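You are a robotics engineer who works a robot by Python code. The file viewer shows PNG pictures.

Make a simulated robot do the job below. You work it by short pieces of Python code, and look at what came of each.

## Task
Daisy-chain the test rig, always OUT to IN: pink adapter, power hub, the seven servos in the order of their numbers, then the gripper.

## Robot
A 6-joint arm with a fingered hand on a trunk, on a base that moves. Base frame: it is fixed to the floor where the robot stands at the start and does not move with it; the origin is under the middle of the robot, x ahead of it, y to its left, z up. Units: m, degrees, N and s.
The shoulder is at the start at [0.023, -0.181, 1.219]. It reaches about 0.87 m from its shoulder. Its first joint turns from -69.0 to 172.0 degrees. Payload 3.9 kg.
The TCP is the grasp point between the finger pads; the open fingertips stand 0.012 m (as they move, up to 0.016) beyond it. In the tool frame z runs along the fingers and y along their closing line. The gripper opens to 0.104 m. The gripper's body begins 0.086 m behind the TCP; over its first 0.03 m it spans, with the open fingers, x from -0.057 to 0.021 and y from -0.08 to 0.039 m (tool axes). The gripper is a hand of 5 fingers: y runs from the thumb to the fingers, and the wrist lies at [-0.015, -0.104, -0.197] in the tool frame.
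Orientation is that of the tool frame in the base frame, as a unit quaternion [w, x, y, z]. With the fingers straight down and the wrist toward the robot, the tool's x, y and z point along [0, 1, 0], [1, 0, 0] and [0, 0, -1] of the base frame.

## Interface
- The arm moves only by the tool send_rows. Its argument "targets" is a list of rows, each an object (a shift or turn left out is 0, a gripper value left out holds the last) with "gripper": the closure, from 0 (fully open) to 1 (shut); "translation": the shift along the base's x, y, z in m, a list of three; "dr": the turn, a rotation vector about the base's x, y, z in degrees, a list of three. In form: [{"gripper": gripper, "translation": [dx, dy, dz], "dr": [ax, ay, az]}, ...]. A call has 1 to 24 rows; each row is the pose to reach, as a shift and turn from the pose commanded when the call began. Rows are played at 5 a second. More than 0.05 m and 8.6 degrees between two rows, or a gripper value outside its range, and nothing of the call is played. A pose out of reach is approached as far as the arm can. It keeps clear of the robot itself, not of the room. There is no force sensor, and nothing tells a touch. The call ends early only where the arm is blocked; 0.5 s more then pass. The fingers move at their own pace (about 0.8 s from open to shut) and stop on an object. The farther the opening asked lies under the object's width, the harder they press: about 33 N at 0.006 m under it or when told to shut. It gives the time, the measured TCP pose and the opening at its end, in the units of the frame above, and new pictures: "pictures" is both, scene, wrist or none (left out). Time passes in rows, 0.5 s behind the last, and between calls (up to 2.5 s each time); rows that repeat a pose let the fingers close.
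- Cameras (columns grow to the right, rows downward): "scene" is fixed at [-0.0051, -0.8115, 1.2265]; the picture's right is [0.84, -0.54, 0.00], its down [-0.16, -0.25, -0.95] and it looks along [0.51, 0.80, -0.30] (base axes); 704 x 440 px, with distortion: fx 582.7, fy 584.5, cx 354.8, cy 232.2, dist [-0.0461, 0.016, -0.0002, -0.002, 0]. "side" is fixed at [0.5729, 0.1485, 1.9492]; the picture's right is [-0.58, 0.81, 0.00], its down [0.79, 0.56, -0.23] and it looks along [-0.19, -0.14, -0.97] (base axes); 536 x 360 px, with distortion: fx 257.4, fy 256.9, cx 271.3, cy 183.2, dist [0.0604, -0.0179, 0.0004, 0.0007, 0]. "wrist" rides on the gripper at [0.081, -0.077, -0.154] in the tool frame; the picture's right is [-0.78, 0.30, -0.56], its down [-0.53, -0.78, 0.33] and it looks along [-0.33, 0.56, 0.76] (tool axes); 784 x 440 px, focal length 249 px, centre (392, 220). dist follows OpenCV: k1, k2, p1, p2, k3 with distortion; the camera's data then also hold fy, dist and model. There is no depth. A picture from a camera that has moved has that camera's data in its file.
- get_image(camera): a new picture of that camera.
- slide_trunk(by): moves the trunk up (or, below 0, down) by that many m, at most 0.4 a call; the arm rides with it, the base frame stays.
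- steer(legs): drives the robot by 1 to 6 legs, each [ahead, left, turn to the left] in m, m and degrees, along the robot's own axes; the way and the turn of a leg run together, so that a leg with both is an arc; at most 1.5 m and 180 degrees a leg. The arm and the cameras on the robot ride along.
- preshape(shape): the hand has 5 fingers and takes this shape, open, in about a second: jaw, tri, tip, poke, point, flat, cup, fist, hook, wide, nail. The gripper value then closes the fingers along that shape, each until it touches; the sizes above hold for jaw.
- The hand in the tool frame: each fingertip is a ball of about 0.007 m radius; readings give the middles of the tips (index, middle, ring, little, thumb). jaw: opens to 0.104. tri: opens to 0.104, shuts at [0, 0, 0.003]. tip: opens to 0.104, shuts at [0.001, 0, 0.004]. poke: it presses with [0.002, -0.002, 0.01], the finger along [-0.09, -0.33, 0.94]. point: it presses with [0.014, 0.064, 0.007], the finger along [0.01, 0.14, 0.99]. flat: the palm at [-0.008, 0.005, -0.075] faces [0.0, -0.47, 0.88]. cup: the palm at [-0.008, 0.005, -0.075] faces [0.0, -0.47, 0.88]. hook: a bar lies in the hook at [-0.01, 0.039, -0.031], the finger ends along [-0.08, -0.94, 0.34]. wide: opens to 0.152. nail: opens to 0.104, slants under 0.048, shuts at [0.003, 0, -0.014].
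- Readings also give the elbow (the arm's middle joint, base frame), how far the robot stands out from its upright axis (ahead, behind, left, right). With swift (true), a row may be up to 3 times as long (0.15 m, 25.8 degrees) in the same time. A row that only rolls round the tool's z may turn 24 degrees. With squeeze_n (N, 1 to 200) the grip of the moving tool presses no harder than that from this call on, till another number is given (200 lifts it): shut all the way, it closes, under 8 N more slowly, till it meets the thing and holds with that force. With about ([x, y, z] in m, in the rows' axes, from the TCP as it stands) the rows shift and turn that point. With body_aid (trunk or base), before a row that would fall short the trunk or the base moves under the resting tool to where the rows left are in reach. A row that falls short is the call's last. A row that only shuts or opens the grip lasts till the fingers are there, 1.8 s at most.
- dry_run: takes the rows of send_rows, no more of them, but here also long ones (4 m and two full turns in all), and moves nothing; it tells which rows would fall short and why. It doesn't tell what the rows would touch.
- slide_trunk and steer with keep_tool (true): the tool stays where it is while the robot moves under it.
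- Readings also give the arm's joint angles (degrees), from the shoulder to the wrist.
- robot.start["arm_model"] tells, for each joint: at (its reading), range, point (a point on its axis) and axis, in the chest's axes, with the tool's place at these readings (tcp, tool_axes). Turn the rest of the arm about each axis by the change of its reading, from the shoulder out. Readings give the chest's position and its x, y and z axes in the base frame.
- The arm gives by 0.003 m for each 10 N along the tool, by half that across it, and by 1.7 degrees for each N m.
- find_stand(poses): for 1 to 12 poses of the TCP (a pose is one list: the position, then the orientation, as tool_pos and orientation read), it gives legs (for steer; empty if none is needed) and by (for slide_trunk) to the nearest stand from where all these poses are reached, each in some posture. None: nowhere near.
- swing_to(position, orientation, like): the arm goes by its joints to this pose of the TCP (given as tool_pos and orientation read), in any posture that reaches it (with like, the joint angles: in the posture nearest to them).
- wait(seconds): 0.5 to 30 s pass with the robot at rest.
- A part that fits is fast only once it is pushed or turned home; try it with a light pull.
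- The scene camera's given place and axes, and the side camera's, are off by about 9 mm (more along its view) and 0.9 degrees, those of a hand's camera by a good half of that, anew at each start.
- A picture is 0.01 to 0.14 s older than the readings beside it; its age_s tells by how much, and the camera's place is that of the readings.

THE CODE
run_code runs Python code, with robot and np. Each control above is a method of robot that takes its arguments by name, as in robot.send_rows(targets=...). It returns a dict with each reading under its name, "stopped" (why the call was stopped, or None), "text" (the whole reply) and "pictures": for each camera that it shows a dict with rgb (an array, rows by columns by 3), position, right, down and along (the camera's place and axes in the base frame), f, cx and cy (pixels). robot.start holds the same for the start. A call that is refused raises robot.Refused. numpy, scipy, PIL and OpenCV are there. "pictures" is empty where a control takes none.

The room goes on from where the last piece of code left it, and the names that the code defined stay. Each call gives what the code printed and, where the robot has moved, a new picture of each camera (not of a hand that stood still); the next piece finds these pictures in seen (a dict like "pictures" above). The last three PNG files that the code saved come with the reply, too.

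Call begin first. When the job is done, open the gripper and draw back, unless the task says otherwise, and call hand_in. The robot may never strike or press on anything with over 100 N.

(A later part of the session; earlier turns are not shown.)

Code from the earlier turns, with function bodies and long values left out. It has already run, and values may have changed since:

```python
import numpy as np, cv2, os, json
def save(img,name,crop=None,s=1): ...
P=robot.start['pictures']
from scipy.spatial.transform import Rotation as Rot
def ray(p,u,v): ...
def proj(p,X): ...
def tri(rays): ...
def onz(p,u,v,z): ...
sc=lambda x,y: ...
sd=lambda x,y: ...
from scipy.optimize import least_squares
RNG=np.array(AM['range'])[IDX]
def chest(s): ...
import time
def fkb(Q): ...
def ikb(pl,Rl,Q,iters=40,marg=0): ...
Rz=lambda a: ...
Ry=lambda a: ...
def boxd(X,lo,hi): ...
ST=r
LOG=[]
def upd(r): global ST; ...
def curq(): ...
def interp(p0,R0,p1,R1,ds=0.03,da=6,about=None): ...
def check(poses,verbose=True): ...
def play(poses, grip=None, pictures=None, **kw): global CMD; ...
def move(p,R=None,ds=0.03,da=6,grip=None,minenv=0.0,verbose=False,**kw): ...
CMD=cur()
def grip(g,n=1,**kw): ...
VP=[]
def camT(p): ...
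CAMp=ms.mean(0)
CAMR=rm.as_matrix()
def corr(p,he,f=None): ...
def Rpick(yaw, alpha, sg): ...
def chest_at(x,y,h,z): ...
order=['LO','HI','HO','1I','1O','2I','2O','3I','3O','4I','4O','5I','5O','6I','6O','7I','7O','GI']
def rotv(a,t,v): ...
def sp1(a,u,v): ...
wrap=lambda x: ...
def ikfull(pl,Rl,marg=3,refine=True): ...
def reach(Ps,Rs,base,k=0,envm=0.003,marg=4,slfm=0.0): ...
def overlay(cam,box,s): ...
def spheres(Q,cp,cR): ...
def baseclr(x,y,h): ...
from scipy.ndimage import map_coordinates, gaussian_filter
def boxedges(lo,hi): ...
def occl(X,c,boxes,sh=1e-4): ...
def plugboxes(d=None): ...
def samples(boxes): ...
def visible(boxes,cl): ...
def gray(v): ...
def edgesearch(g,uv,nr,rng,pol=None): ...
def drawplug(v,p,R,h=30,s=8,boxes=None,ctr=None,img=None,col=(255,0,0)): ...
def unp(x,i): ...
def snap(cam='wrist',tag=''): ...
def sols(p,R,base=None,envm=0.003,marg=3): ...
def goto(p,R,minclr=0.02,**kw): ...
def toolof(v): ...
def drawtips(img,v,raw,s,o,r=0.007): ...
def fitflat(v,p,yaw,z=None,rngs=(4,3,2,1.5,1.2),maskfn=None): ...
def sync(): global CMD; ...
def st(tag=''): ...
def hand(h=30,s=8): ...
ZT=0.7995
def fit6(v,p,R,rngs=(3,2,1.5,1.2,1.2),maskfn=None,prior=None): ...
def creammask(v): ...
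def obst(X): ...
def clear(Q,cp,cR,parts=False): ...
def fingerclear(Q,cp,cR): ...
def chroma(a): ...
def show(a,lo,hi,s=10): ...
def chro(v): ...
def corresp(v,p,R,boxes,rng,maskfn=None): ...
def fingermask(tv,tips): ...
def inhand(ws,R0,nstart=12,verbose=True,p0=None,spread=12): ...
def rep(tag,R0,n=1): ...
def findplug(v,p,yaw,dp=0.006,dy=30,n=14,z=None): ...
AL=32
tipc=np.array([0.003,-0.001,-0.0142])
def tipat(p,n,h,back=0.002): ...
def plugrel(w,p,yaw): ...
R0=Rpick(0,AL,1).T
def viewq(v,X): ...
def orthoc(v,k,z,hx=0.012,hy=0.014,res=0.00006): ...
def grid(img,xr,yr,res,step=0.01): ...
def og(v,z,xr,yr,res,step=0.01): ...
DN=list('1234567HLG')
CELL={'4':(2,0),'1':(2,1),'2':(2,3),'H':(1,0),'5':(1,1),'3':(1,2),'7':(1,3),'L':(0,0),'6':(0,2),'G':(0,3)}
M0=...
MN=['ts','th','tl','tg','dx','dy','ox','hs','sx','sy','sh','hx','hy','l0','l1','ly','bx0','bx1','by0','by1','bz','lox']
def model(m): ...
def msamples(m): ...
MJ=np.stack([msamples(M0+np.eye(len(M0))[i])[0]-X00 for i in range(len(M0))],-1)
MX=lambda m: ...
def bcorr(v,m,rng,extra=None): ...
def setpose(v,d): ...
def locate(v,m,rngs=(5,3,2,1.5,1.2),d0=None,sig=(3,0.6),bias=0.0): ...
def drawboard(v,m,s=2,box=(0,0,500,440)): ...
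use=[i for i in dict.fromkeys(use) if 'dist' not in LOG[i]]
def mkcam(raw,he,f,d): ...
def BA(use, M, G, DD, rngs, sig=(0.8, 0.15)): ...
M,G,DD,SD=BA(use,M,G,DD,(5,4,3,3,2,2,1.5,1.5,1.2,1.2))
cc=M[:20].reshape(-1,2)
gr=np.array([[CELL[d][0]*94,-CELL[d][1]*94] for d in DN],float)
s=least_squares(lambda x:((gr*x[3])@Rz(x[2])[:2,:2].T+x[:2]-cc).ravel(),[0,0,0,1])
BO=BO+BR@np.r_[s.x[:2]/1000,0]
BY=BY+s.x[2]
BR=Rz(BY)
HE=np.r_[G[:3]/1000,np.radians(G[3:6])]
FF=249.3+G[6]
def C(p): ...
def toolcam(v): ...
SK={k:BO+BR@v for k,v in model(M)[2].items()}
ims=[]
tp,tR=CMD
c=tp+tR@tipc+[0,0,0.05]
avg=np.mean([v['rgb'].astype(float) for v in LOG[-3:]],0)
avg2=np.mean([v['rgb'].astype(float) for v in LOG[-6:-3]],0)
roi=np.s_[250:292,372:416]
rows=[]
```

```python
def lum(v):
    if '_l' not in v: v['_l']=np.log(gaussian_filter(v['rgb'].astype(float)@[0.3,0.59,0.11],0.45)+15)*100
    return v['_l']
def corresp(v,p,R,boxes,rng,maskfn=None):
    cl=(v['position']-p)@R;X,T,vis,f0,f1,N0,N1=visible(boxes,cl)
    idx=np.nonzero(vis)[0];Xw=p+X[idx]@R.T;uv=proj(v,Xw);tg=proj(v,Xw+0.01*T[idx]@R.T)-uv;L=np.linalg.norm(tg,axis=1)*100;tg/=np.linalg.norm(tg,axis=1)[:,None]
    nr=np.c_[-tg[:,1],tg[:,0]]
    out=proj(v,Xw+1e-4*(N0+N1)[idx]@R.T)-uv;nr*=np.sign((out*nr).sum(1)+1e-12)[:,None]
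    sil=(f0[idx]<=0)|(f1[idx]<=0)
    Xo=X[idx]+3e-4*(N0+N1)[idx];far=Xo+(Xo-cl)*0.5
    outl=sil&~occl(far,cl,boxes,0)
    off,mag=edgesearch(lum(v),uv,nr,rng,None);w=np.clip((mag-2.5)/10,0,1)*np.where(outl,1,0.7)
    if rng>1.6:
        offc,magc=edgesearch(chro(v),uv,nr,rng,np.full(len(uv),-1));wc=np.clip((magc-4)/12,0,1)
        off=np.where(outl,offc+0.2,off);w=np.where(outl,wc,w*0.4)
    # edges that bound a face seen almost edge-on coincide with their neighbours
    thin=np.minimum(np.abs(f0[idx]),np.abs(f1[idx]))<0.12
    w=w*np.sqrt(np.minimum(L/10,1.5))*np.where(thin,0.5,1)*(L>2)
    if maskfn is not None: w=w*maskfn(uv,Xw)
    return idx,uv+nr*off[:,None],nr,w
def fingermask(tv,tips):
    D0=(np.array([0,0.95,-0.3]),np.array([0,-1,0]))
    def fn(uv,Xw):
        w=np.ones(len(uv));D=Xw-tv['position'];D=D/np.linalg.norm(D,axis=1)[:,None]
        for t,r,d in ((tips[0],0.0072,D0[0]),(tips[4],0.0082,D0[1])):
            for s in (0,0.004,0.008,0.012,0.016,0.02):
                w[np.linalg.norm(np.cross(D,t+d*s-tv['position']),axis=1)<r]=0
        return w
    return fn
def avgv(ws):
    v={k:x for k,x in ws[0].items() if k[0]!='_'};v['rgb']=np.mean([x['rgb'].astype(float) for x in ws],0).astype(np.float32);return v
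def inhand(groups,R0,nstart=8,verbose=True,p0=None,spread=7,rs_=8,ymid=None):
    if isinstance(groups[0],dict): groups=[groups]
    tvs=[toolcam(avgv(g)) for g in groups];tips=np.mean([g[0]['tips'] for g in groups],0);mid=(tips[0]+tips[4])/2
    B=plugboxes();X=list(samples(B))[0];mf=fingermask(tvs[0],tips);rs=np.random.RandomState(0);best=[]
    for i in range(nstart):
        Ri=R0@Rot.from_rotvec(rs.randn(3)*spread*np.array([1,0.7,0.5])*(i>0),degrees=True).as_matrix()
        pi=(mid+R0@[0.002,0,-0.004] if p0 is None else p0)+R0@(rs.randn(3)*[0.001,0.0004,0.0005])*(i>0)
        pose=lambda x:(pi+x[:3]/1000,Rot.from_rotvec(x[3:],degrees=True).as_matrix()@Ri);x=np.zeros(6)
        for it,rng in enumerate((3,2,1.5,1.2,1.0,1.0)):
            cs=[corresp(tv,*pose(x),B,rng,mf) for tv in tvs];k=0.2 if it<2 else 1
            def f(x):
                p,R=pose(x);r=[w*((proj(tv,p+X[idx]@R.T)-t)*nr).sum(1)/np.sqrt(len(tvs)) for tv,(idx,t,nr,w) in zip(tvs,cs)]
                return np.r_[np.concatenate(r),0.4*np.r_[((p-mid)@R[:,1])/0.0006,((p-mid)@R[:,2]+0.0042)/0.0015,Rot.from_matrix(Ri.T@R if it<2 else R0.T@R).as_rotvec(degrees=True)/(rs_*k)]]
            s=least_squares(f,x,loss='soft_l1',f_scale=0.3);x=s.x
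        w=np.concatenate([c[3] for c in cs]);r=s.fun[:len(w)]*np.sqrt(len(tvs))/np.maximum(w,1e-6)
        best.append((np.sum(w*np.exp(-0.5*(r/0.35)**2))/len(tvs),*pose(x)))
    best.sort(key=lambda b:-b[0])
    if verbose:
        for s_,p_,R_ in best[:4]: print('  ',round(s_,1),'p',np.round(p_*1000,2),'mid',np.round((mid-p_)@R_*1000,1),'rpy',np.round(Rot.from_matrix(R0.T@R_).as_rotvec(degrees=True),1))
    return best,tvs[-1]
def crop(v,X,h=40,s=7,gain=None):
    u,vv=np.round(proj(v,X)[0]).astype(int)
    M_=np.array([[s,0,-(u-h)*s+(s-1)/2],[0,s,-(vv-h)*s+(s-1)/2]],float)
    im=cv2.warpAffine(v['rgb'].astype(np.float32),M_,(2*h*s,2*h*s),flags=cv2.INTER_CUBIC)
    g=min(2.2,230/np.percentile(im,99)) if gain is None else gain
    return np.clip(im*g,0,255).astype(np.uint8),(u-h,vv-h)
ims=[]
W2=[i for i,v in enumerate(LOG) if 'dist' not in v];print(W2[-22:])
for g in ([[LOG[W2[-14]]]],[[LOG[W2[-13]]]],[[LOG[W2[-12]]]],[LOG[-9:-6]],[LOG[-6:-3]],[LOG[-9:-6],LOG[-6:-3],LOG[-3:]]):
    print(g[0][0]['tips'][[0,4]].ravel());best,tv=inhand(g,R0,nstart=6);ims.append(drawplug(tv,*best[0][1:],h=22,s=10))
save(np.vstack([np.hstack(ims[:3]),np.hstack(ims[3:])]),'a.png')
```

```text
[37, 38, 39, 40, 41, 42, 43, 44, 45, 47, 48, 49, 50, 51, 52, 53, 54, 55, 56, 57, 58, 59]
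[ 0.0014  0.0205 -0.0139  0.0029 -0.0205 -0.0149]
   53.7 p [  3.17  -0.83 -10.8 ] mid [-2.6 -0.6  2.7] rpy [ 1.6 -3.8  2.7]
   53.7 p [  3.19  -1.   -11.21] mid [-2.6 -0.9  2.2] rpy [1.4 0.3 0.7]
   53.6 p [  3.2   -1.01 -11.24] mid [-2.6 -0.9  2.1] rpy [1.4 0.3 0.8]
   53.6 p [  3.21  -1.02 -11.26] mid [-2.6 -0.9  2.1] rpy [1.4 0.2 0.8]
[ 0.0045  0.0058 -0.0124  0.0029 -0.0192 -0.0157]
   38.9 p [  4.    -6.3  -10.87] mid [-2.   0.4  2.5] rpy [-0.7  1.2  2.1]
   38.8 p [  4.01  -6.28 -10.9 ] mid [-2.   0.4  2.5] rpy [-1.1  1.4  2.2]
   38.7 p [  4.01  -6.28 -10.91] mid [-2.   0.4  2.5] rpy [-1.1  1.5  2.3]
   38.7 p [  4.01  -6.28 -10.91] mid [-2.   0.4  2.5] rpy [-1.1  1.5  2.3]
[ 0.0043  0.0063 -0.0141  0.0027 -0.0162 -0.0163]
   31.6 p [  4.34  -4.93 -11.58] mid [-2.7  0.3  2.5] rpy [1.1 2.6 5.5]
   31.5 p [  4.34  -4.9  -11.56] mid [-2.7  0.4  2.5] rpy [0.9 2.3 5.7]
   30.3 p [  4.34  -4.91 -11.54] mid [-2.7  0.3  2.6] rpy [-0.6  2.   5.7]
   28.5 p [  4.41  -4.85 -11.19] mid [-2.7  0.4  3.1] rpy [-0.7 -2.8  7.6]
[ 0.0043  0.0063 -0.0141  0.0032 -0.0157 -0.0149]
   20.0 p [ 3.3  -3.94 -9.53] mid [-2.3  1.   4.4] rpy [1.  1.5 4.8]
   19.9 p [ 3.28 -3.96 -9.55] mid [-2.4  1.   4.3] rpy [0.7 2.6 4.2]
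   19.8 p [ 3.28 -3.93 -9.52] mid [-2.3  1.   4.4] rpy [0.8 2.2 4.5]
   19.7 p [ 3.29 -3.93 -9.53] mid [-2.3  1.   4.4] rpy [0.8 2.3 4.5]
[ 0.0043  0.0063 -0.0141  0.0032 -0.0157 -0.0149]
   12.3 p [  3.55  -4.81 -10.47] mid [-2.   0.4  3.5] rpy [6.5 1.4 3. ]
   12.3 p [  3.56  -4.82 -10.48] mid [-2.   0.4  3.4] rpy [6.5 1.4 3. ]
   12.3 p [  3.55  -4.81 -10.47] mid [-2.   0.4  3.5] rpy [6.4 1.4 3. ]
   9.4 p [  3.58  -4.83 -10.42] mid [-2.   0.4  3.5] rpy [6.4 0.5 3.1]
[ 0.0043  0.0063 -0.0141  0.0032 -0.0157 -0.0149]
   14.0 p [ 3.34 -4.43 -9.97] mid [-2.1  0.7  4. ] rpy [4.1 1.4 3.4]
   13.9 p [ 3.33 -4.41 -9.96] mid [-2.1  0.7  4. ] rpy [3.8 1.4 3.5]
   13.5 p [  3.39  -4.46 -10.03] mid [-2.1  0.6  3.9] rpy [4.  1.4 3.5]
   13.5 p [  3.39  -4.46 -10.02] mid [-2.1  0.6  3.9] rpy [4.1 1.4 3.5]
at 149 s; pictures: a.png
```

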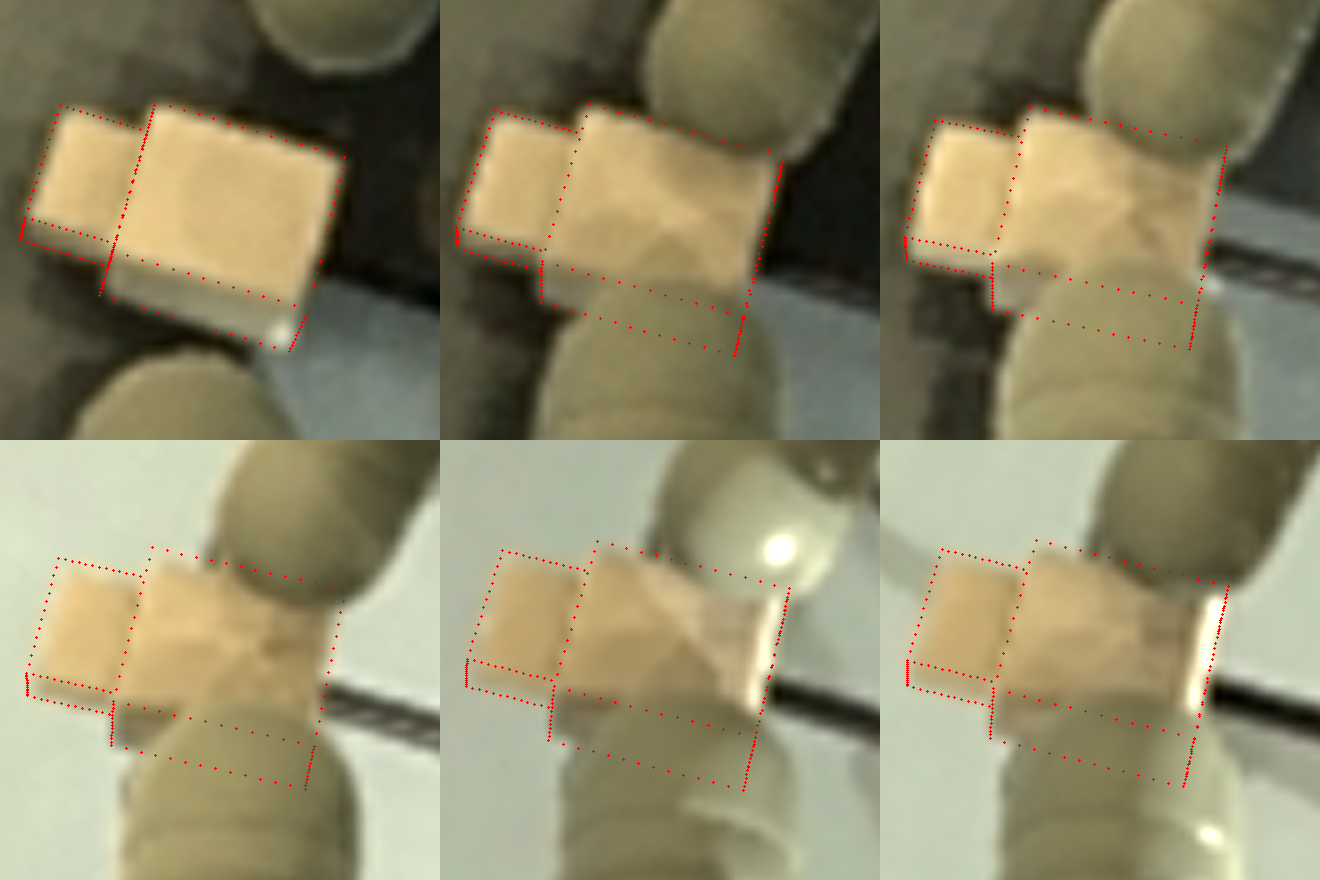

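```python
def lum(v):
    if '_l' not in v:
        g=gaussian_filter(v['rgb'].astype(float)@[0.3,0.59,0.11],0.45);v['_l']=g*100/(gaussian_filter(g,8)+25)
    return v['_l']
for v in LOG: v.pop('_l',None)
ERR=[]
def note_err(w=None):
    ERR.append(np.array(ST['tool_pos'])-CMD[0])
    if w is not None: ERR.append(toolof(w)[0]-CMD[0])
def rebias():
    global CMD,ERR
    e=np.mean(ERR,0);CMD=(CMD[0]+e,CMD[1]);ERR=[];return e
def tipmove(c,R=None,**kw):
    R=CMD[1] if R is None else R
    return move(np.array(c)-R@tipc,R,**kw)
def tippos(): return CMD[0]+CMD[1]@tipc
def approach(p,yaw,al,sg=1,h=0.009,back=0.002,roll=0,g=0.77):
    global ERR
    Rf=lambda yw:Rot.from_rotvec(Rz(yw)[:,0]*roll,degrees=True).as_matrix()@Rpick(yw,al,sg)
    ERR=[];est=[]
    for hh in (0.030,0.022,0.016):
        tipmove(tipat(p,Rz(yaw)[:,0],hh,back),Rf(yaw),ds=0.012,minenv=-0.005);w=snap();note_err(w)
        p2,y2,s2=findplug(C(w),p,yaw,0.003 if hh>0.025 else 0.001,8 if hh>0.025 else 3,5)
        # plug place relative to the commanded pose
        est.append((p2,toolof(w)[0]-CMD[0],y2,s2));p=p2;yaw=y2
    e=np.mean(ERR,0)
    # plug seen from the (noise-free) commanded pose plus mean bias
    ps=[]
    for p2,d,y2,s2 in est:
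        cdir=p2-w['position'];cdir/=cdir[2];q=p2-d+e;ps.append(q-cdir*(q[2]-p2[2]))
    ps=np.array(ps);rebias();p=np.average(ps,0,[1,2,3]);yaw=np.average([x[2] for x in est],weights=[1,2,3])
    print('plug',np.round(p,4),round(yaw,1),'spread',np.round(ps.std(0)*1000,2),'scores',[round(x[3]) for x in est],'bias',np.round(e*1000,1))
    tipmove(tipat(p,Rz(yaw)[:,0],h,back),Rf(yaw),ds=0.004,minenv=-0.012);st('down')
    return p,yaw
def rep(tag,R0,n=1):
    st(tag);ws=[snap() for i in range(n)];best,tv=inhand(ws,R0,nstart=4,verbose=False);s_,p_,R_=best[0];mid=(ws[0]['tips'][0]+ws[0]['tips'][4])/2
    print('   fit',round(s_,1),'p',np.round(p_*1000,2),'mid',np.round((mid-p_)@R_*1000,1),'rpy',np.round(Rot.from_matrix(R0.T@R_).as_rotvec(degrees=True),1),'px',np.round(proj(tv,p_)[0],2))
    return drawplug(tv,p_,R_,h=22,s=7),p_,R_
R=Rpick(100,32,1);tipmove([0.627,0.15,ZT+0.03],R);tipmove([0.627,0.15,ZT+0.0095],ds=0.006,minenv=-0.012);grip(0.77,2);tipmove([0.627,0.15,ZT+0.035],minenv=-0.012)
w=snap();p,yaw,scr=findplug(C(w),[0.622,0.152,ZT],100);print(p,yaw,scr)
p,yaw=approach(p,yaw,32)
ims=[rep('before',R0)[0]]
grip(1.0,4,squeeze_n=5);ims.append(rep('closed',R0)[0])
move(CMD[0]+[0,0,0.004],ds=0.002,minenv=-0.03);ims.append(rep('lift',R0)[0])
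grip(1.0,3,squeeze_n=10);upd(robot.wait(seconds=2));ims.append(rep('10N',R0)[0])
save(np.hstack(ims),'a.png')
```

```text
[0.6236 0.157  0.8033] 94.39132139179098 40.50442452016256
plug [0.6249 0.1557 0.8033] 95.0 spread [0.25 0.39 0.  ] scores [34, 32, 39] bias [0.  0.1 0.2]
down dp [ 0.4 -1.5 -0.8] w 0.0259 [0.0023, 0.0188, -0.0142] [0.0018, -0.0198, -0.0156]
before dp [ 0.4 -1.5 -0.8] w 0.0259 [0.0023, 0.0188, -0.0142] [0.0018, -0.0198, -0.0156]
   fit 59.1 p [ 2.48 -1.35 -8.49] mid [-3.8 -0.8  5.2] rpy [ 0.8  0.3 -0.4] px [396.42 268.85]
closed dp [ 0.4 -1.3 -0.5] w 0.0068 [0.0031, 0.0093, -0.0133] [0.0028, -0.0125, -0.0144]
   fit 34.7 p [ 2.93 -1.34 -8.89] mid [-2.7  0.2  4.2] rpy [-1.   1.2  1. ] px [396.26 268.43]
lift dp [ 0.1 -0.7 -0.4] w 0.0068 [0.0031, 0.0093, -0.0133] [0.0028, -0.0125, -0.0144]
   fit 35.7 p [ 3.1  -1.57 -9.22] mid [-2.7  0.   3.8] rpy [-0.7  1.2  0.8] px [396.25 268.52]
10N dp [ 0.1 -0.8 -0.5] w 0.0057 [0.0039, 0.0086, -0.012] [0.0028, -0.0125, -0.0144]
   fit 33.6 p [ 3.21 -1.69 -8.87] mid [-2.3  0.2  3.7] rpy [-2.   1.9  3. ] px [395.8  268.69]
at 164 s; pictures: scene, wrist, side, a.png
```

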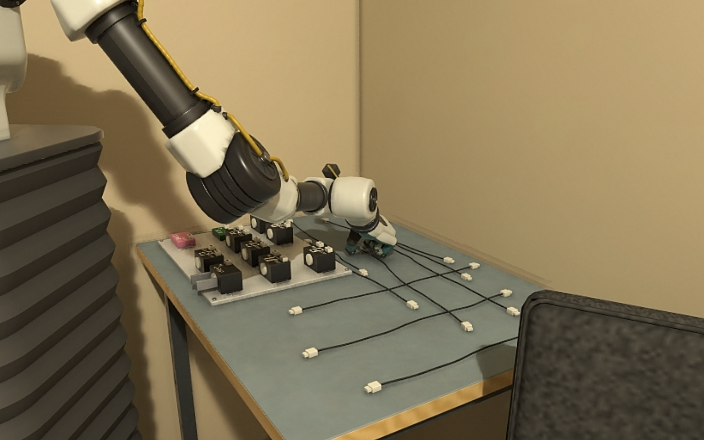

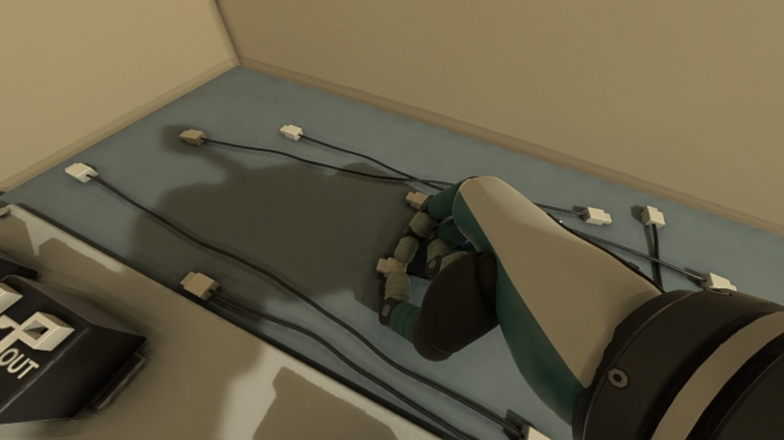

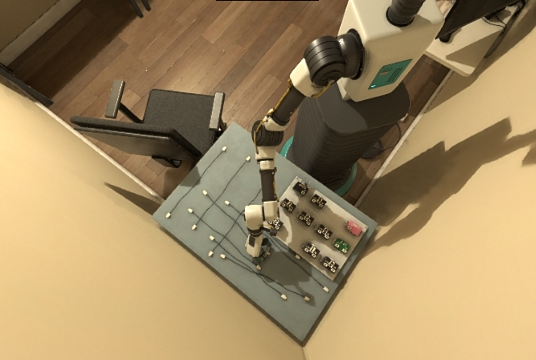

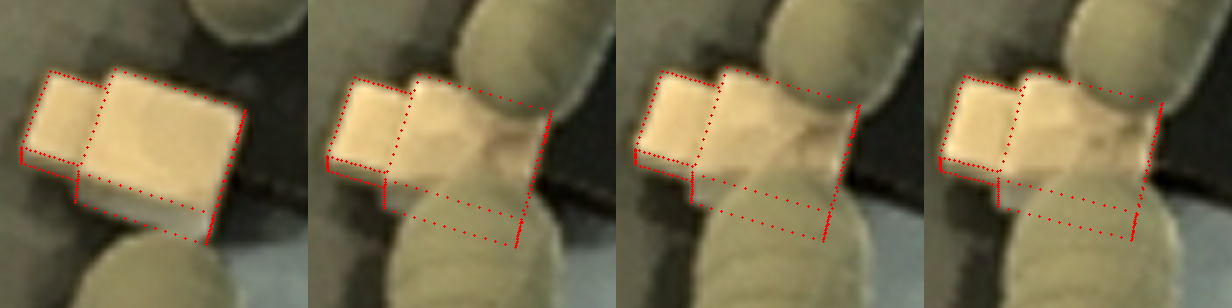

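```python
v=VP[1];ims=[]
for (u,vv) in [(334,201),(352,160),(403,42),(513,125)]:
    ims.append(crop(C(v),onz(C(v),u,vv,ZT),22,8)[0])
v=LOG[W2[-22]+0]
i83=[i for i,x in enumerate(LOG) if 'dist' not in x and 'tips' in x and abs(x['tips'][0][1]-0.0196)<1e-4 and x['tips'][0][2]>0];print(i83)
v=LOG[i83[-1]]
ims2=[crop(C(v),onz(C(v),u,vv,ZT),22,8)[0] for u,vv in [(327,428),(378,403),(447,372),(470,363)]]
save(np.vstack([np.hstack(ims),np.hstack(ims2)]),'a.png')
```

```text
[]
Traceback (most recent call last):
  File "code51", line 7, in <module>
    v=LOG[i83[-1]]
          ~~~^^^^
IndexError: list index out of range
at 164 s; pictures: none, as the robot has not moved
```

```python
print([(i,np.round(x['tool'][0],2).tolist()) for i,x in enumerate(LOG) if 18<i<26 and 'dist' not in x])
v=LOG[21]
ims2=[crop(C(v),onz(C(v),u,vv,ZT),22,8)[0] for u,vv in [(327,418),(378,403),(447,372),(470,363)]]
save(np.vstack([np.hstack(ims),np.hstack(ims2)]),'a.png')
```

```text
[(20, [0.6, 0.07, 0.81]), (21, [0.6, 0.07, 0.86]), (22, [0.63, 0.16, 0.84]), (24, [0.63, 0.15, 0.8]), (25, [0.63, 0.15, 0.79])]
at 164 s; pictures: a.png
```

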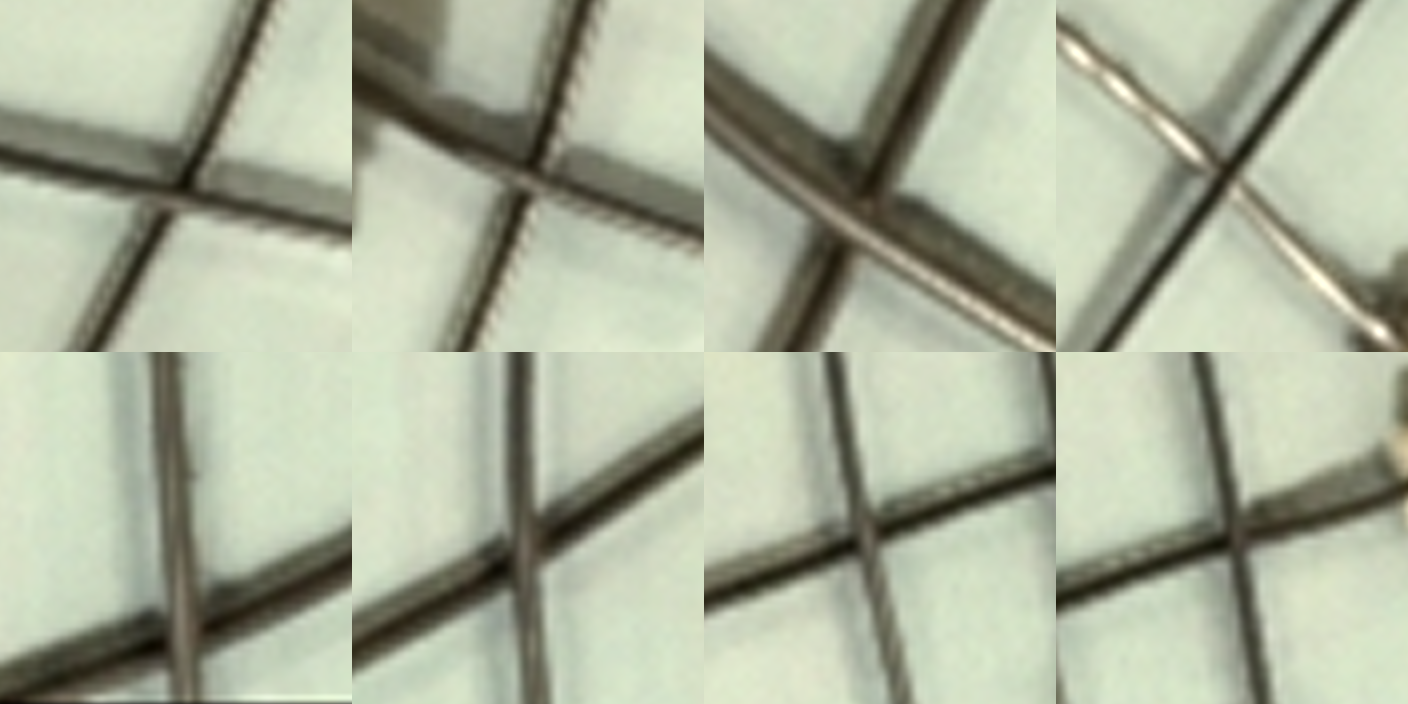

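```python
from scipy.spatial.transform import Slerp
rs=np.random.RandomState(5);BS=[]
while len(BS)<1200:
    b=(rs.uniform(-0.33,0.05),rs.uniform(-0.3,0.18),rs.uniform(-15,130),rs.choice([1.33,1.33,1.25,1.17,1.09]))
    if baseclr(*b[:3])>0.025: BS.append(b)
BS=np.array(BS)
def curbase():
    x,y,h=ST['robot x, y, heading'];return np.array([x,y,h,ST['chest position'][2]])
def Rn(n,th,al=None): return Rz(n)@Ry(th)@Rpick(0,AL if al is None else al,1)
def mkpath(wps,ds=0.035,da=10,al=None):
    # waypoints: x,y,z of the fingertip middle, nose yaw, nose-down pitch
    wps=np.array(wps,float);out=[wps[0]]
    for a,b in zip(wps[:-1],wps[1:]):
        n=int(max(1,np.ceil(np.linalg.norm(b[:3]-a[:3])/ds),np.ceil(np.hypot(*(b[3:]-a[3:]))/da)))
        out+=[a+(b-a)*s for s in np.arange(1,n+1)/n]
    return [(w[:3]-Rn(w[3],w[4],al)@tipc,Rn(w[3],w[4],al)) for w in out]
def smin(Q):
    a,b,pts,axs=fkb(Q);J=np.concatenate([np.cross(axs,a[:,None]-pts),0.25*axs],2);return np.linalg.svd(J,compute_uv=False)[:,-1]
def quality(Q,cp,cR):
    env,slf=clear(Q,cp,cR,True);en=env[:,:10].min(1);sl=slf.min(1)
    jm=np.minimum(Q-RNG[:,0],RNG[:,1]-Q).min(1)
    return np.minimum.reduce([jm/14,smin(Q)/0.05,(en-0.004)/0.03,(sl+0.005)/0.035,np.full(len(Q),1.3)])
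def chains_for(b,Ps,Rs,cc=None,qmin=0.3):
    cp,cR=chest_at(*b) if cc is None else cc
    I,Q=ikfull((Ps-cp)@cR,cR.T@Rs,2,refine=False)
    if len(I)==0: return []
    ql=quality(Q,cp,cR);m=ql>qmin;I,Q,ql=I[m],Q[m],ql[m];ch=[];live=[]
    for j in np.unique(I):
        new=[];live=[c for c in live if c['j1']==j-1]
        for q,u in zip(Q[I==j],ql[I==j]):
            d=[np.abs(c['Q'][-1]-q).max() if c['j1']==j-1 else 999 for c in live]
            if d and min(d)<30: c=live[int(np.argmin(d))];c['Q'].append(q);c['u'].append(u);c['j1']=j
            else: c={'b':np.array(b),'j0':j,'j1':j,'Q':[q],'u':[u]};ch.append(c)
            new.append(c)
        live=new
    for c in ch: c['Q']=np.array(c['Q']);c['u']=np.array(c['u'])
    return ch
def hopq(b1,b2,q1,q2,p,R):
    # batch: quality of keeping the tool while the base goes b1->b2 (trunk and base in turn are both checked as a joint move)
    n=len(b1);K=10;Q=q1.copy();u=np.full(n,9.)
    for s in np.arange(1,K+1)/K:
        B=b1+(b2-b1)*s;cc=[chest_at(*x) for x in B];cp=np.array([c[0] for c in cc]);cR=np.array([c[1] for c in cc])
        pl=np.einsum('ni,nij->nj',p-cp,cR);Rl=cR.transpose(0,2,1)@R
        Qn,e=ikb(pl,Rl,Q,6);jump=np.abs(Qn-Q).max(1);Q=Qn
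        X,r=spheres(Q,np.zeros(3),np.eye(3));Xw=np.einsum('nkj,nij->nki',X,cR)+cp[:,None]
        en=(obst(Xw)-r)[:,:10].min(1);slf=np.minimum(boxd(X,np.array([-0.11,-0.09,-0.25]),np.array([0.13,0.12,0.42])),boxd(X,np.array([-0.17,-0.14,-1.2]),np.array([0.19,0.15,-0.21])))-r
        jm=np.minimum(Q-RNG[:,0],RNG[:,1]-Q).min(1);bc=np.array([baseclr(*x[:3]) for x in B])
        u=np.minimum.reduce([u,jm/14,smin(Q)/0.05,(en-0.004)/0.03,(slf[:,1:].min(1)+0.005)/0.035,bc/0.025,np.where((e<2e-3)&(jump<28),9,-1)])
    return np.where(np.abs(Q-q2).max(1)<12,u,-1)
def bdist(a,b): return np.linalg.norm(a[...,:2]-b[...,:2],axis=-1)+np.abs(a[...,2]-b[...,2])*0.006+np.abs(a[...,3]-b[...,3])*1.5
def plan(path,free=False,maxhop=4,qmin=0.3,bases=None,endq=0.6,hopz=0.87,verbose=True):
    Ps=np.array([p for p,R in path]);Rs=np.array([R for p,R in path]);N=len(path);bases=BS if bases is None else bases
    CH=[c for b in bases for c in chains_for(b,Ps,Rs,qmin=qmin)]
    own=chains_for(curbase(),Ps,Rs,chest(ST),qmin=0.05)
    if verbose: print('cover',np.array([sum(c['j0']<=j<=c['j1'] for c in CH) for j in range(N)]))
    if free: front=[(c,0,1.3-0.1*bdist(c['b'],curbase()),[]) for c in CH+own if c['j0']==0 and c['u'][0]>endq]
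    else: front=[(c,0,1.3,[]) for c in own if c['j0']==0 and np.abs(c['Q'][0]-curq()).max()<15]
    if not front: print('no start');return None
    res=[];canhop=Ps[:,2]>hopz
    for hop in range(maxhop+1):
        for c,j,u,hist in front:
            if c['j1']==N-1 and c['u'][-1]>endq: res.append((min(u,c['u'][j-c['j0']:].min())+0.3*c['u'][-1]-0.2*hop,hist+[(c,j,N-1)]))
        if res and (hop>=len(res[0][1]) or max(r[0] for r in res)>1.0-0.2*hop): break
        if hop==maxhop: break
        cand=[];CB_=np.array([c['b'] for c in CH]);J0=np.array([c['j0'] for c in CH]);J1=np.array([c['j1'] for c in CH])
        for fi,(c,j,u,hist) in enumerate(front):
            d=bdist(CB_,c['b'])
            for k in np.nonzero((d<0.55)&(d>1e-6)&(J0<=c['j1'])&(J1>=j)&((J1>=c['j1'])))[0]:
                e=CH[k];js=np.arange(max(j,e['j0']),min(c['j1'],e['j1'])+1);js=js[canhop[js]]
                if len(js)==0: continue
                dq=np.abs(c['Q'][js-c['j0']]-e['Q'][js-e['j0']]).max(1)
                uu=np.minimum(np.minimum.accumulate(c['u'][j-c['j0']:])[js-j],e['u'][js-e['j0']])-np.maximum(0,dq-50)*0.01-(dq>110)*9
                i=int(np.argmax(uu))
                if uu[i]>qmin*0.6: cand.append((min(u,uu[i])+e['j1']/N*1.2-0.3*d[k],fi,k,js[i],min(u,uu[i])))
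        if not cand: break
        cand.sort(reverse=True);cand=cand[:700]
        A=[front[x[1]][0] for x in cand];Bc=[CH[x[2]] for x in cand];js=np.array([x[3] for x in cand])
        hq=hopq(np.array([a['b'] for a in A]),np.array([a['b'] for a in Bc]),np.array([a['Q'][j-a['j0']] for a,j in zip(A,js)]),np.array([a['Q'][j-a['j0']] for a,j in zip(Bc,js)]),Ps[js],Rs[js])
        best={}
        for x,h in zip(cand,hq):
            if h<=qmin: continue
            c,j,u,hist=front[x[1]];un=min(x[4],h)-0.05*bdist(c['b'],CH[x[2]]['b'])
            if x[2] not in best or best[x[2]][2]<un: best[x[2]]=(CH[x[2]],x[3],un,hist+[(c,j,x[3])])
        front=sorted(best.values(),key=lambda f:-(f[2]+1.2*f[0]['j1']/N))[:40]
        if verbose: print('hop',hop+1,len(cand),len(best),'reach',max([f[0]['j1'] for f in front],default=-1),'of',N-1)
        if not front: break
    if not res: print('no plan');return None
    sc_,pl=max(res,key=lambda r:r[0])
    for c,a,b in pl: print('base',np.round(c['b'],2),'poses',a,b,'u',round(c['u'][a-c['j0']:b-c['j0']+1].min(),2),np.round(c['Q'][a-c['j0']]),np.round(c['Q'][b-c['j0']]))
    return pl
NI=180+BY
c0=tippos();print(c0)
hov=lambda k,h=0.06:SK[k]+[-0.005,0,0.016+h]
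wp=[[*c0,95,0],[0.625,0.13,0.90,100,5],[0.62,0.12,1.12,140,45],[0.60,0.26,1.12,175,60],[0.60,0.27,1.02,NI,65],[0.50,0.32,0.95,NI,80],[*hov('HI'),NI,90],[*hov('HI',0),NI,90]]
t=time.time();path=mkpath(wp);pl=plan(path);print(time.time()-t)
```

```text
[0.625  0.1537 0.8125]
cover [332 376 376 407 407 388 371 374 381 382 426 451 485 484 489 502 503 486 470 487 467 455 423 424 391 371 388 360 293]
hop 1 187 128 reach 28 of 28
hop 2 700 71 reach 28 of 28
base [-0.05  0.1  50.4   1.33] poses 0 4 u 1.12 [  3.  33.  71.  34. -29.  45.] [ -7.  52.  94.  41. -45.  50.]
base [-0.15 -0.05 60.4   1.33] poses 4 20 u 1.27 [ 26.  41.  58.  37. -48.  31.] [ 35.  19.  66.  11. -50. -49.]
base [-0.22 -0.1  67.82  1.09] poses 20 28 u 1.26 [ 65.  31.  59.  16. -72. -54.] [ 48.   7.  58. -25. -45. -36.]
12.28289008140564
at 164 s; pictures: none, as the robot has not moved
```

```python
CHLOG=[]
def legto(b):
    x,y,h,_=curbase();d=Rz(h)[:2,:2].T@(np.array(b[:2])-[x,y]);th=np.radians(wrap(b[2]-h))
    if abs(th)>1e-3:
        Vm=np.array([[np.sin(th),-(1-np.cos(th))],[1-np.cos(th),np.sin(th)]])/th;d=np.linalg.solve(Vm,d)
    return [float(d[0]),float(d[1]),float(np.degrees(th))]
def seqq(seq):
    p,R=CMD;q=curq();u=9
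    for a,b in zip(seq[:-1],seq[1:]):
        for s in np.arange(1,7)/6:
            x=a+(b-a)*s;cp,cR=chest_at(*x);Q,e=ikb(((p-cp)@cR)[None],(cR.T@R)[None],q[None],10)
            if e[0]>2e-3 or np.abs(Q[0]-q).max()>30: return -1
            q=Q[0];u=min(u,quality(Q,cp,cR)[0],baseclr(*x[:3])/0.02)
    return u
def hop(b,keep=True):
    b=np.array(b,float);b0=curbase();opts=[]
    dz=abs(b[3]-b0[3])>0.012;db=bdist(np.r_[b[:3],0],np.r_[b0[:3],0])>0.012
    for n in ((1,2,3,4) if dz and db else (1,)):
        for zf in (0,1):
            seq=[b0]
            for i in range(1,n+1):
                t=b0+(b-b0)*i/n;m=seq[-1].copy()
                if zf: m[3]=t[3]
                else: m[:3]=t[:3]
                seq+=[m,t]
            opts.append((min(seqq(seq),1.0)-0.06*n,n,zf,seq))
    u,n,zf,seq=max(opts,key=lambda o:o[0])
    if u<0.05: raise RuntimeError(f'hop infeasible {u}')
    p0,R0_=CMD
    for a,t in zip(seq[:-1],seq[1:]):
        if a[3]!=t[3]:
            if dz: upd(robot.slide_trunk(by=float(t[3]-curbase()[3]),keep_tool=True));CHLOG.append((curbase(),chest(ST)))
        elif db: upd(robot.steer(legs=[legto(t)],keep_tool=True))
        if ST.get('stopped'): sync();print(ST['text']);raise RuntimeError('hop stopped')
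    sync();print('hop to',np.round(curbase(),3),'want',np.round(b,3),'u',round(u,2),'tool moved',np.round((CMD[0]-p0)*1000,1),'q',np.round(curq()))
def runposes(poses,ds=0.02,da=5,minenv=-0.003):
    rows=[];last=CMD
    for ps in poses: rows+=interp(*last,*ps,ds,da);last=ps
    e,en,sl,dq=check(rows,False)
    if e>2e-3 or en<minenv or dq>35 or sl<-0.012: check(rows);raise RuntimeError('check failed')
    play(rows)
def runplan(pl,path,j0=0,j1=None,**kw):
    j1=len(path)-1 if j1 is None else j1
    for i,(c,a,b) in enumerate(pl):
        if b<j0 or a>j1 or (b==j0 and i<len(pl)-1 and j0>0 and a<b): continue
        if bdist(c['b'],curbase())>0.035: hop(c['b'])
        lo,hi=max(a,j0),min(b,j1)
        if hi>lo: runposes(path[lo+1:hi+1],**kw)
        if b>=j1: break
print([np.round(path[j][0]+path[j][1]@tipc,2).tolist() for j in (4,10,14,17,20)])
runplan(pl,path,0,11);st()
```

```text
[[0.62, 0.13, 0.93], [0.62, 0.12, 1.12], [0.6, 0.23, 1.12], [0.6, 0.27, 1.05], [0.55, 0.3, 0.98]]
hop to [-0.154 -0.045 60.3    1.332] want [-0.154 -0.046 60.403  1.33 ] u 0.94 tool moved [ 0.3 -0.3 -1.5] q [ 25.  41.  60.  37. -49.  32.]
 dp [-1.8  1.5  0.2] w 0.0053 [0.0039, 0.0086, -0.012] [0.0028, -0.0125, -0.0144]
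at 175 s; pictures: scene, wrist, side
```

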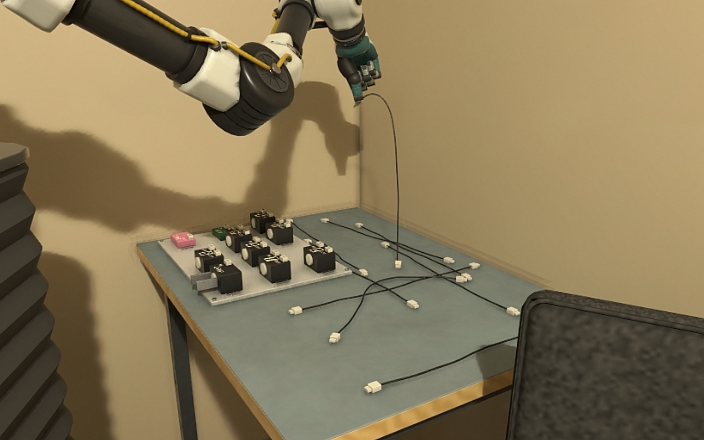

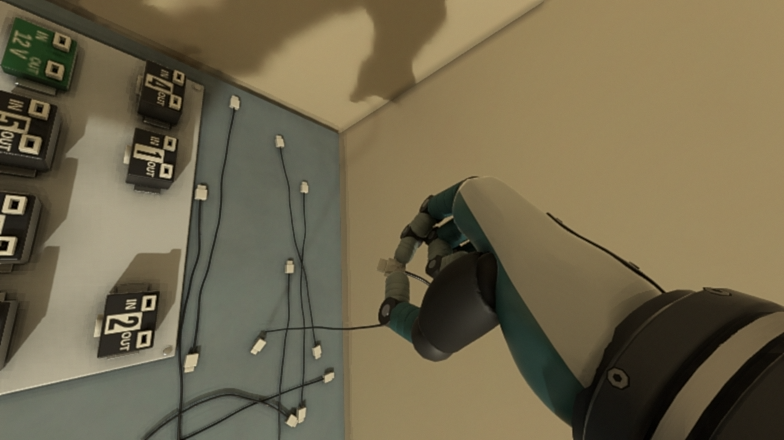

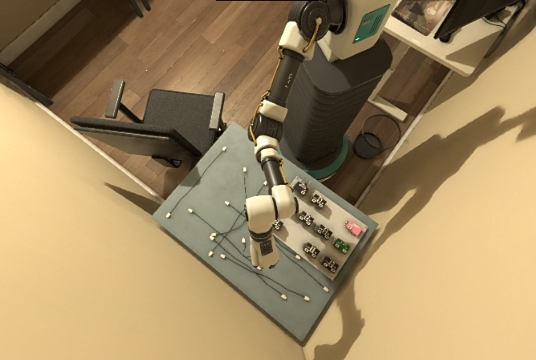

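```python
zc=ZT+0.0045
w0=C(dict(P['wrist']));l0=C(LOG[0])
PTS={'A-':(w0,(157,300),(668,622),(337,156)),'B-':(w0,(45,281),(480,518),(433,194)),'D-':(w0,(215,186),(955,442),(259,327)),'E-':(w0,(145,157),(787,374),(349,371)),'I-':(w0,(155,60),(897,240),(331,584)),'H-':(w0,(187,96),(949,290),(288,511)),'C+':(w0,(189,73),(973,257),(283,574)),'B+':(w0,(233,124),(1068,338),(217,467)),'F-':(w0,(246,153),(1089,394),(202,402)),'G-':(w0,(48,82),(665,270),(452,482)),
'D+':(l0,(20+829/3,160+394/3),(642,211),(502,577)),'F+':(l0,(20+898/3,160+369/3),(705,194),(473,629)),'H+':(l0,(20+896/3,160+203/3),(626,135),(576,746)),'I+':(l0,(20+827/3,160+127/3),(524,121),(667,752))}
Xs=np.array([onz(v,*uv,zc) for v,uv,a,b in PTS.values()]);us=np.array([sc(a[0]-1,a[1]-1) for v,uv,a,b in PTS.values()]);ud=np.array([sd(b[0]-1.5,b[1]-1.5) for v,uv,a,b in PTS.values()])
bx=dict(zip(MN,M[20:]/1000));cor=lambda a,b:BO+BR@[bx[a],bx[b],bx['bz']]
Xs2=np.r_[Xs,[SK['2O'],SK['2I'],SK['GI'],SK['LO'],SK['6O'],cor('bx1','by0'),cor('bx0','by0')]];us2=np.r_[us,[sc(*x) for x in [(536,201),(510,186),(232,241),(121,162),(201,214),(604,272),(187,370)]]]
Xd2=np.r_[Xs,[cor('bx0','by0'),cor('bx1','by0'),cor('bx1','by1'),cor('bx0','by1')]];ud2=np.r_[ud,[sd(x-1.5,y-1.5) for x,y in[(628,265),(482,460),(772,680),(913,465)]]]
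def adj(p,d):
    c,Rc=camT(p);R2=Rc@Rot.from_rotvec(d[3:],degrees=True).as_matrix();q=dict(p);q.update(position=c+d[:3]/1000,right=R2[:,0],down=R2[:,1],along=R2[:,2]);return q
FX={}
for cam,X,u in (('scene',Xs2,us2),('side',Xd2,ud2)):
    s=least_squares(lambda d:np.r_[(proj(adj(P[cam],d),X)-u).ravel()/0.6,d[:3]/12,d[3:]/1],np.zeros(6),loss='soft_l1');FX[cam]=s.x;print(cam,s.x,np.std(s.fun[:-6])*0.6)
def CF(p): return adj(p,FX['scene' if p['f']>400 else 'side'])
sv=CF(seen['scene']);wv=C(seen['wrist'])
print('tip',proj(sv,tippos()),'hang',tri([ray(sv,398,264),ray(wv,259,345)]))
tipmove(tippos()+[0,0,0.02])
runposes([(p+[0,0,0.02],R) for p,R in path[12:16]]);upd(robot.wait(seconds=2));print(tippos())
```

```text
scene [ -4.5405   0.7649 -11.841   -0.4131   0.1276   0.184 ] 0.8927162427520464
side [ 5.8109 14.201  -2.0463 -0.4122 -0.4669  0.3144] 0.5221233100343946
tip [[358.7431  97.8568]] hang (array([0.6456, 0.0497, 0.8051]), [np.float64(0.0011855300674667472), np.float64(0.001185530067466821)])
[0.6  0.26 1.14]
at 183 s; pictures: scene, wrist, side
```

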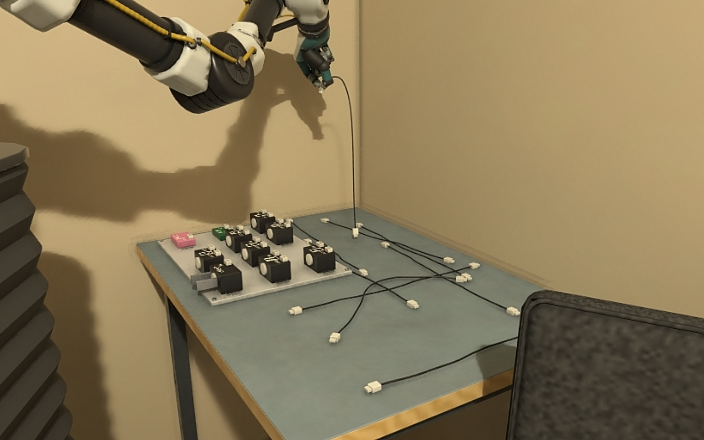

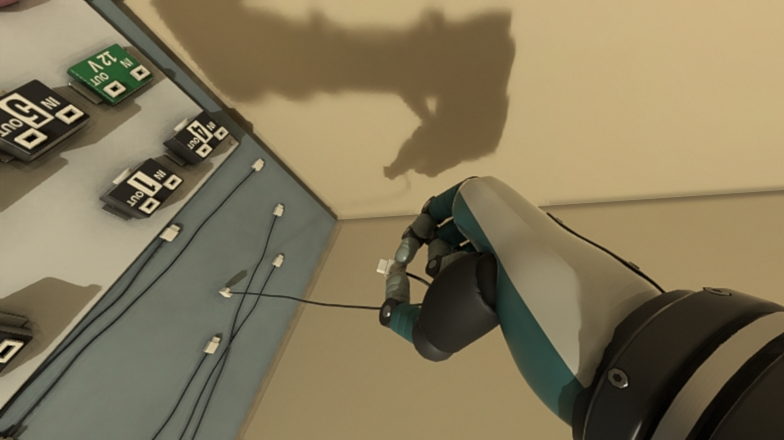

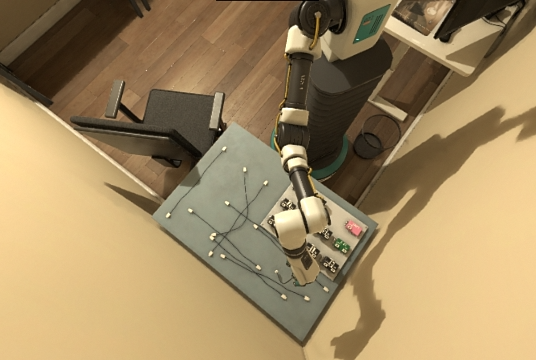

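```python
sv=CF(seen['scene']);wv=C(seen['wrist']);print('hang',tri([ray(sv,355,233),ray(wv,226,293)]))
c0=tippos()
wp=[[*c0,175,60],[0.595,0.34,1.14,175,60],[0.59,0.335,1.112,175,60],[0.535,0.30,1.04,NI,65],[0.48,0.30,0.96,NI,80],[0.435,0.38,0.92,NI,90],[*hov('HI'),NI,90],[*hov('HI',0),NI,90]]
path=mkpath(wp);pl=plan(path)
print([(j,np.round(path[j][0]+path[j][1]@tipc,2).tolist()) for j in range(len(path))])
```

```text
hang (array([0.6633, 0.2327, 0.8175]), [np.float64(0.0021766622035418524), np.float64(0.00217666220354163)])
cover [507 472 436 422 423 461 492 529 525 483 417 398 398 405 396 388 360 293]
hop 1 194 166 reach 17 of 17
base [-0.15 -0.04 60.3   1.33] poses 0 7 u 0.93 [ 54.  30.  64.  26. -75. -48.] [ 39.  22.  73.  18. -65. -46.]
base [-0.22 -0.1  67.82  1.09] poses 7 17 u 1.2 [ 78.  29.  51.  15. -80. -53.] [ 48.   7.  58. -25. -45. -36.]
[(0, [0.6, 0.26, 1.14]), (1, [0.6, 0.29, 1.14]), (2, [0.6, 0.31, 1.14]), (3, [0.6, 0.34, 1.14]), (4, [0.59, 0.34, 1.11]), (5, [0.57, 0.32, 1.09]), (6, [0.55, 0.31, 1.06]), (7, [0.54, 0.3, 1.04]), (8, [0.52, 0.3, 1.01]), (9, [0.5, 0.3, 0.99]), (10, [0.48, 0.3, 0.96]), (11, [0.46, 0.33, 0.95]), (12, [0.45, 0.35, 0.93]), (13, [0.44, 0.38, 0.92]), (14, [0.43, 0.4, 0.91]), (15, [0.42, 0.42, 0.9]), (16, [0.42, 0.42, 0.87]), (17, [0.42, 0.42, 0.84])]
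at 183 s; pictures: none, as the robot has not moved
```

```python
runposes([(p+[-0.008,0.003,0],R) for p,R in path[1:4]]);upd(robot.wait(seconds=1.5))
runposes([(p+[-0.008,0.003,0],R) for p,R in path[4:8]],ds=0.012);st()
w=snap();save(og(C(w),ZT+0.004,(0.5,0.8),(0.15,0.47),0.0005,0.05),'a.png')
```

```text
dp [-1.6 -1.3  1.9] w 0.0055 [0.0043, 0.0093, -0.0129] [0.0042, -0.0128, -0.0147]
at 192 s; pictures: scene, wrist, side, a.png
```

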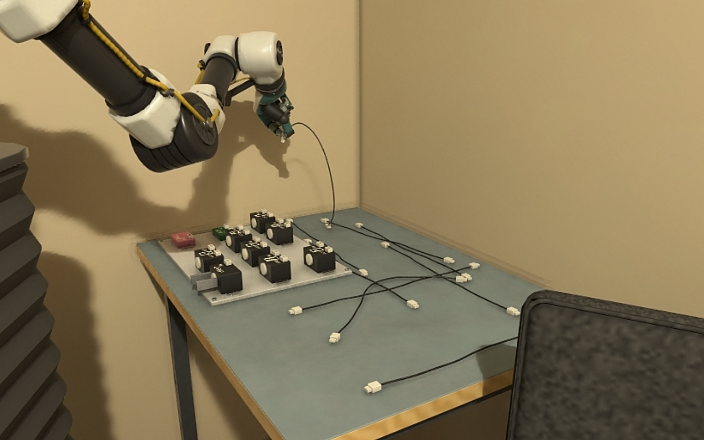

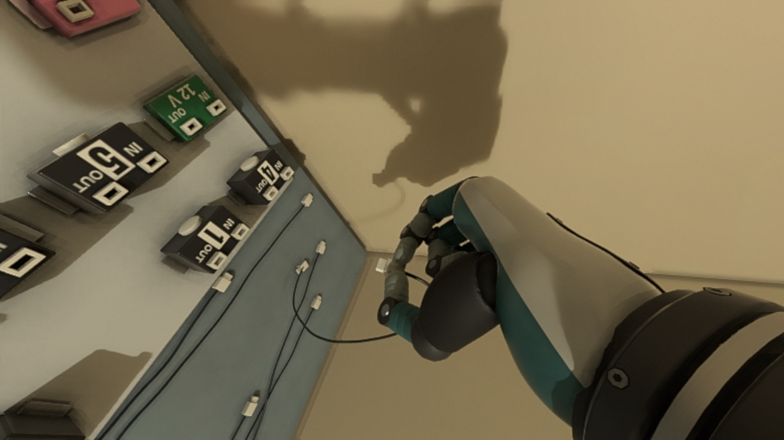

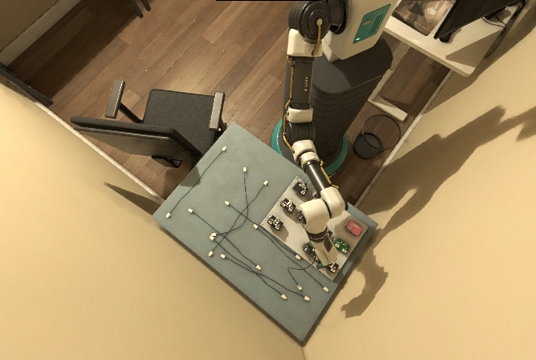

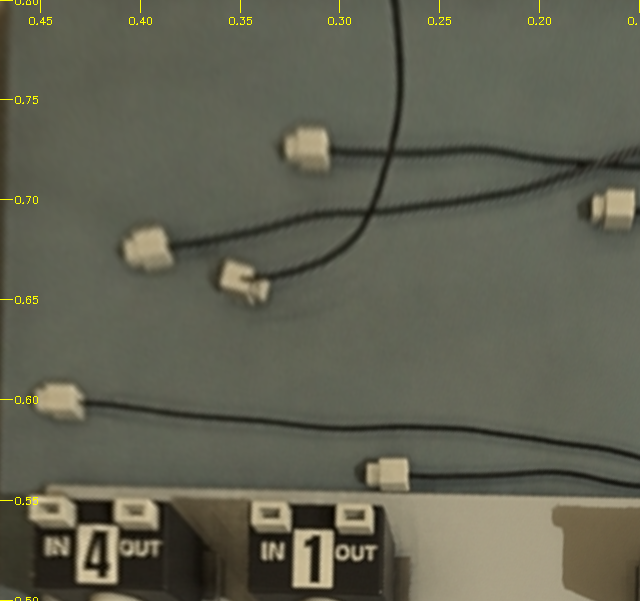

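```python
b=pl[1][0]['b'].copy();b0=curbase()
hop(np.r_[(b[:3]+b0[:3])/2,1.22]);print(ST['chest position'],ST['chest axes'],ST['robot x, y, heading'],ST['trunk travel left (down, up)'])
hop(np.r_[b[:3],1.15]);print(ST['chest position'],ST['chest axes'],ST['robot x, y, heading'],ST['trunk travel left (down, up)'])
for bb,(cp,cR) in CHLOG: print(bb,(cp-[bb[0],bb[1],0])@Rz(bb[2]),Rot.from_matrix(Rz(bb[2]).T@cR).as_rotvec(degrees=True))
```

```text
hop to [-0.192 -0.067 64.3    1.222] want [-0.187 -0.07  64.06   1.22 ] u 0.94 tool moved [-0.1 -1.2  3.4] q [ 53.  28.  75.  20. -78. -45.]
[-0.1911, -0.0821, 1.2218] [[0.4356, 0.8988, -0.0489], [-0.8998, 0.4363, 0.0033], [0.0243, 0.0426, 0.9988]] [-0.1917, -0.0673, 64.3] [-0.323, 0.134]
hop to [-0.216 -0.094 67.6    1.149] want [-0.219 -0.096 67.821  1.15 ] u 0.94 tool moved [1.5 0.9 0.4] q [ 67.  32.  67.  20. -82. -48.]
[-0.2124, -0.0951, 1.1494] [[0.3775, 0.9195, -0.1097], [-0.9249, 0.3802, 0.0035], [0.0449, 0.1001, 0.994]] [-0.2162, -0.0937, 67.6] [-0.255, 0.203]
[-0.1917 -0.0673 64.3     1.2218] [-0.0131 -0.007   1.2218] [ 0.1927  2.8036 -0.1625]
[-0.2162 -0.0937 67.6     1.1494] [ 0.0002 -0.004   1.1494] [0.1972 6.2967 0.0665]
at 199 s; pictures: scene, wrist, side
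```

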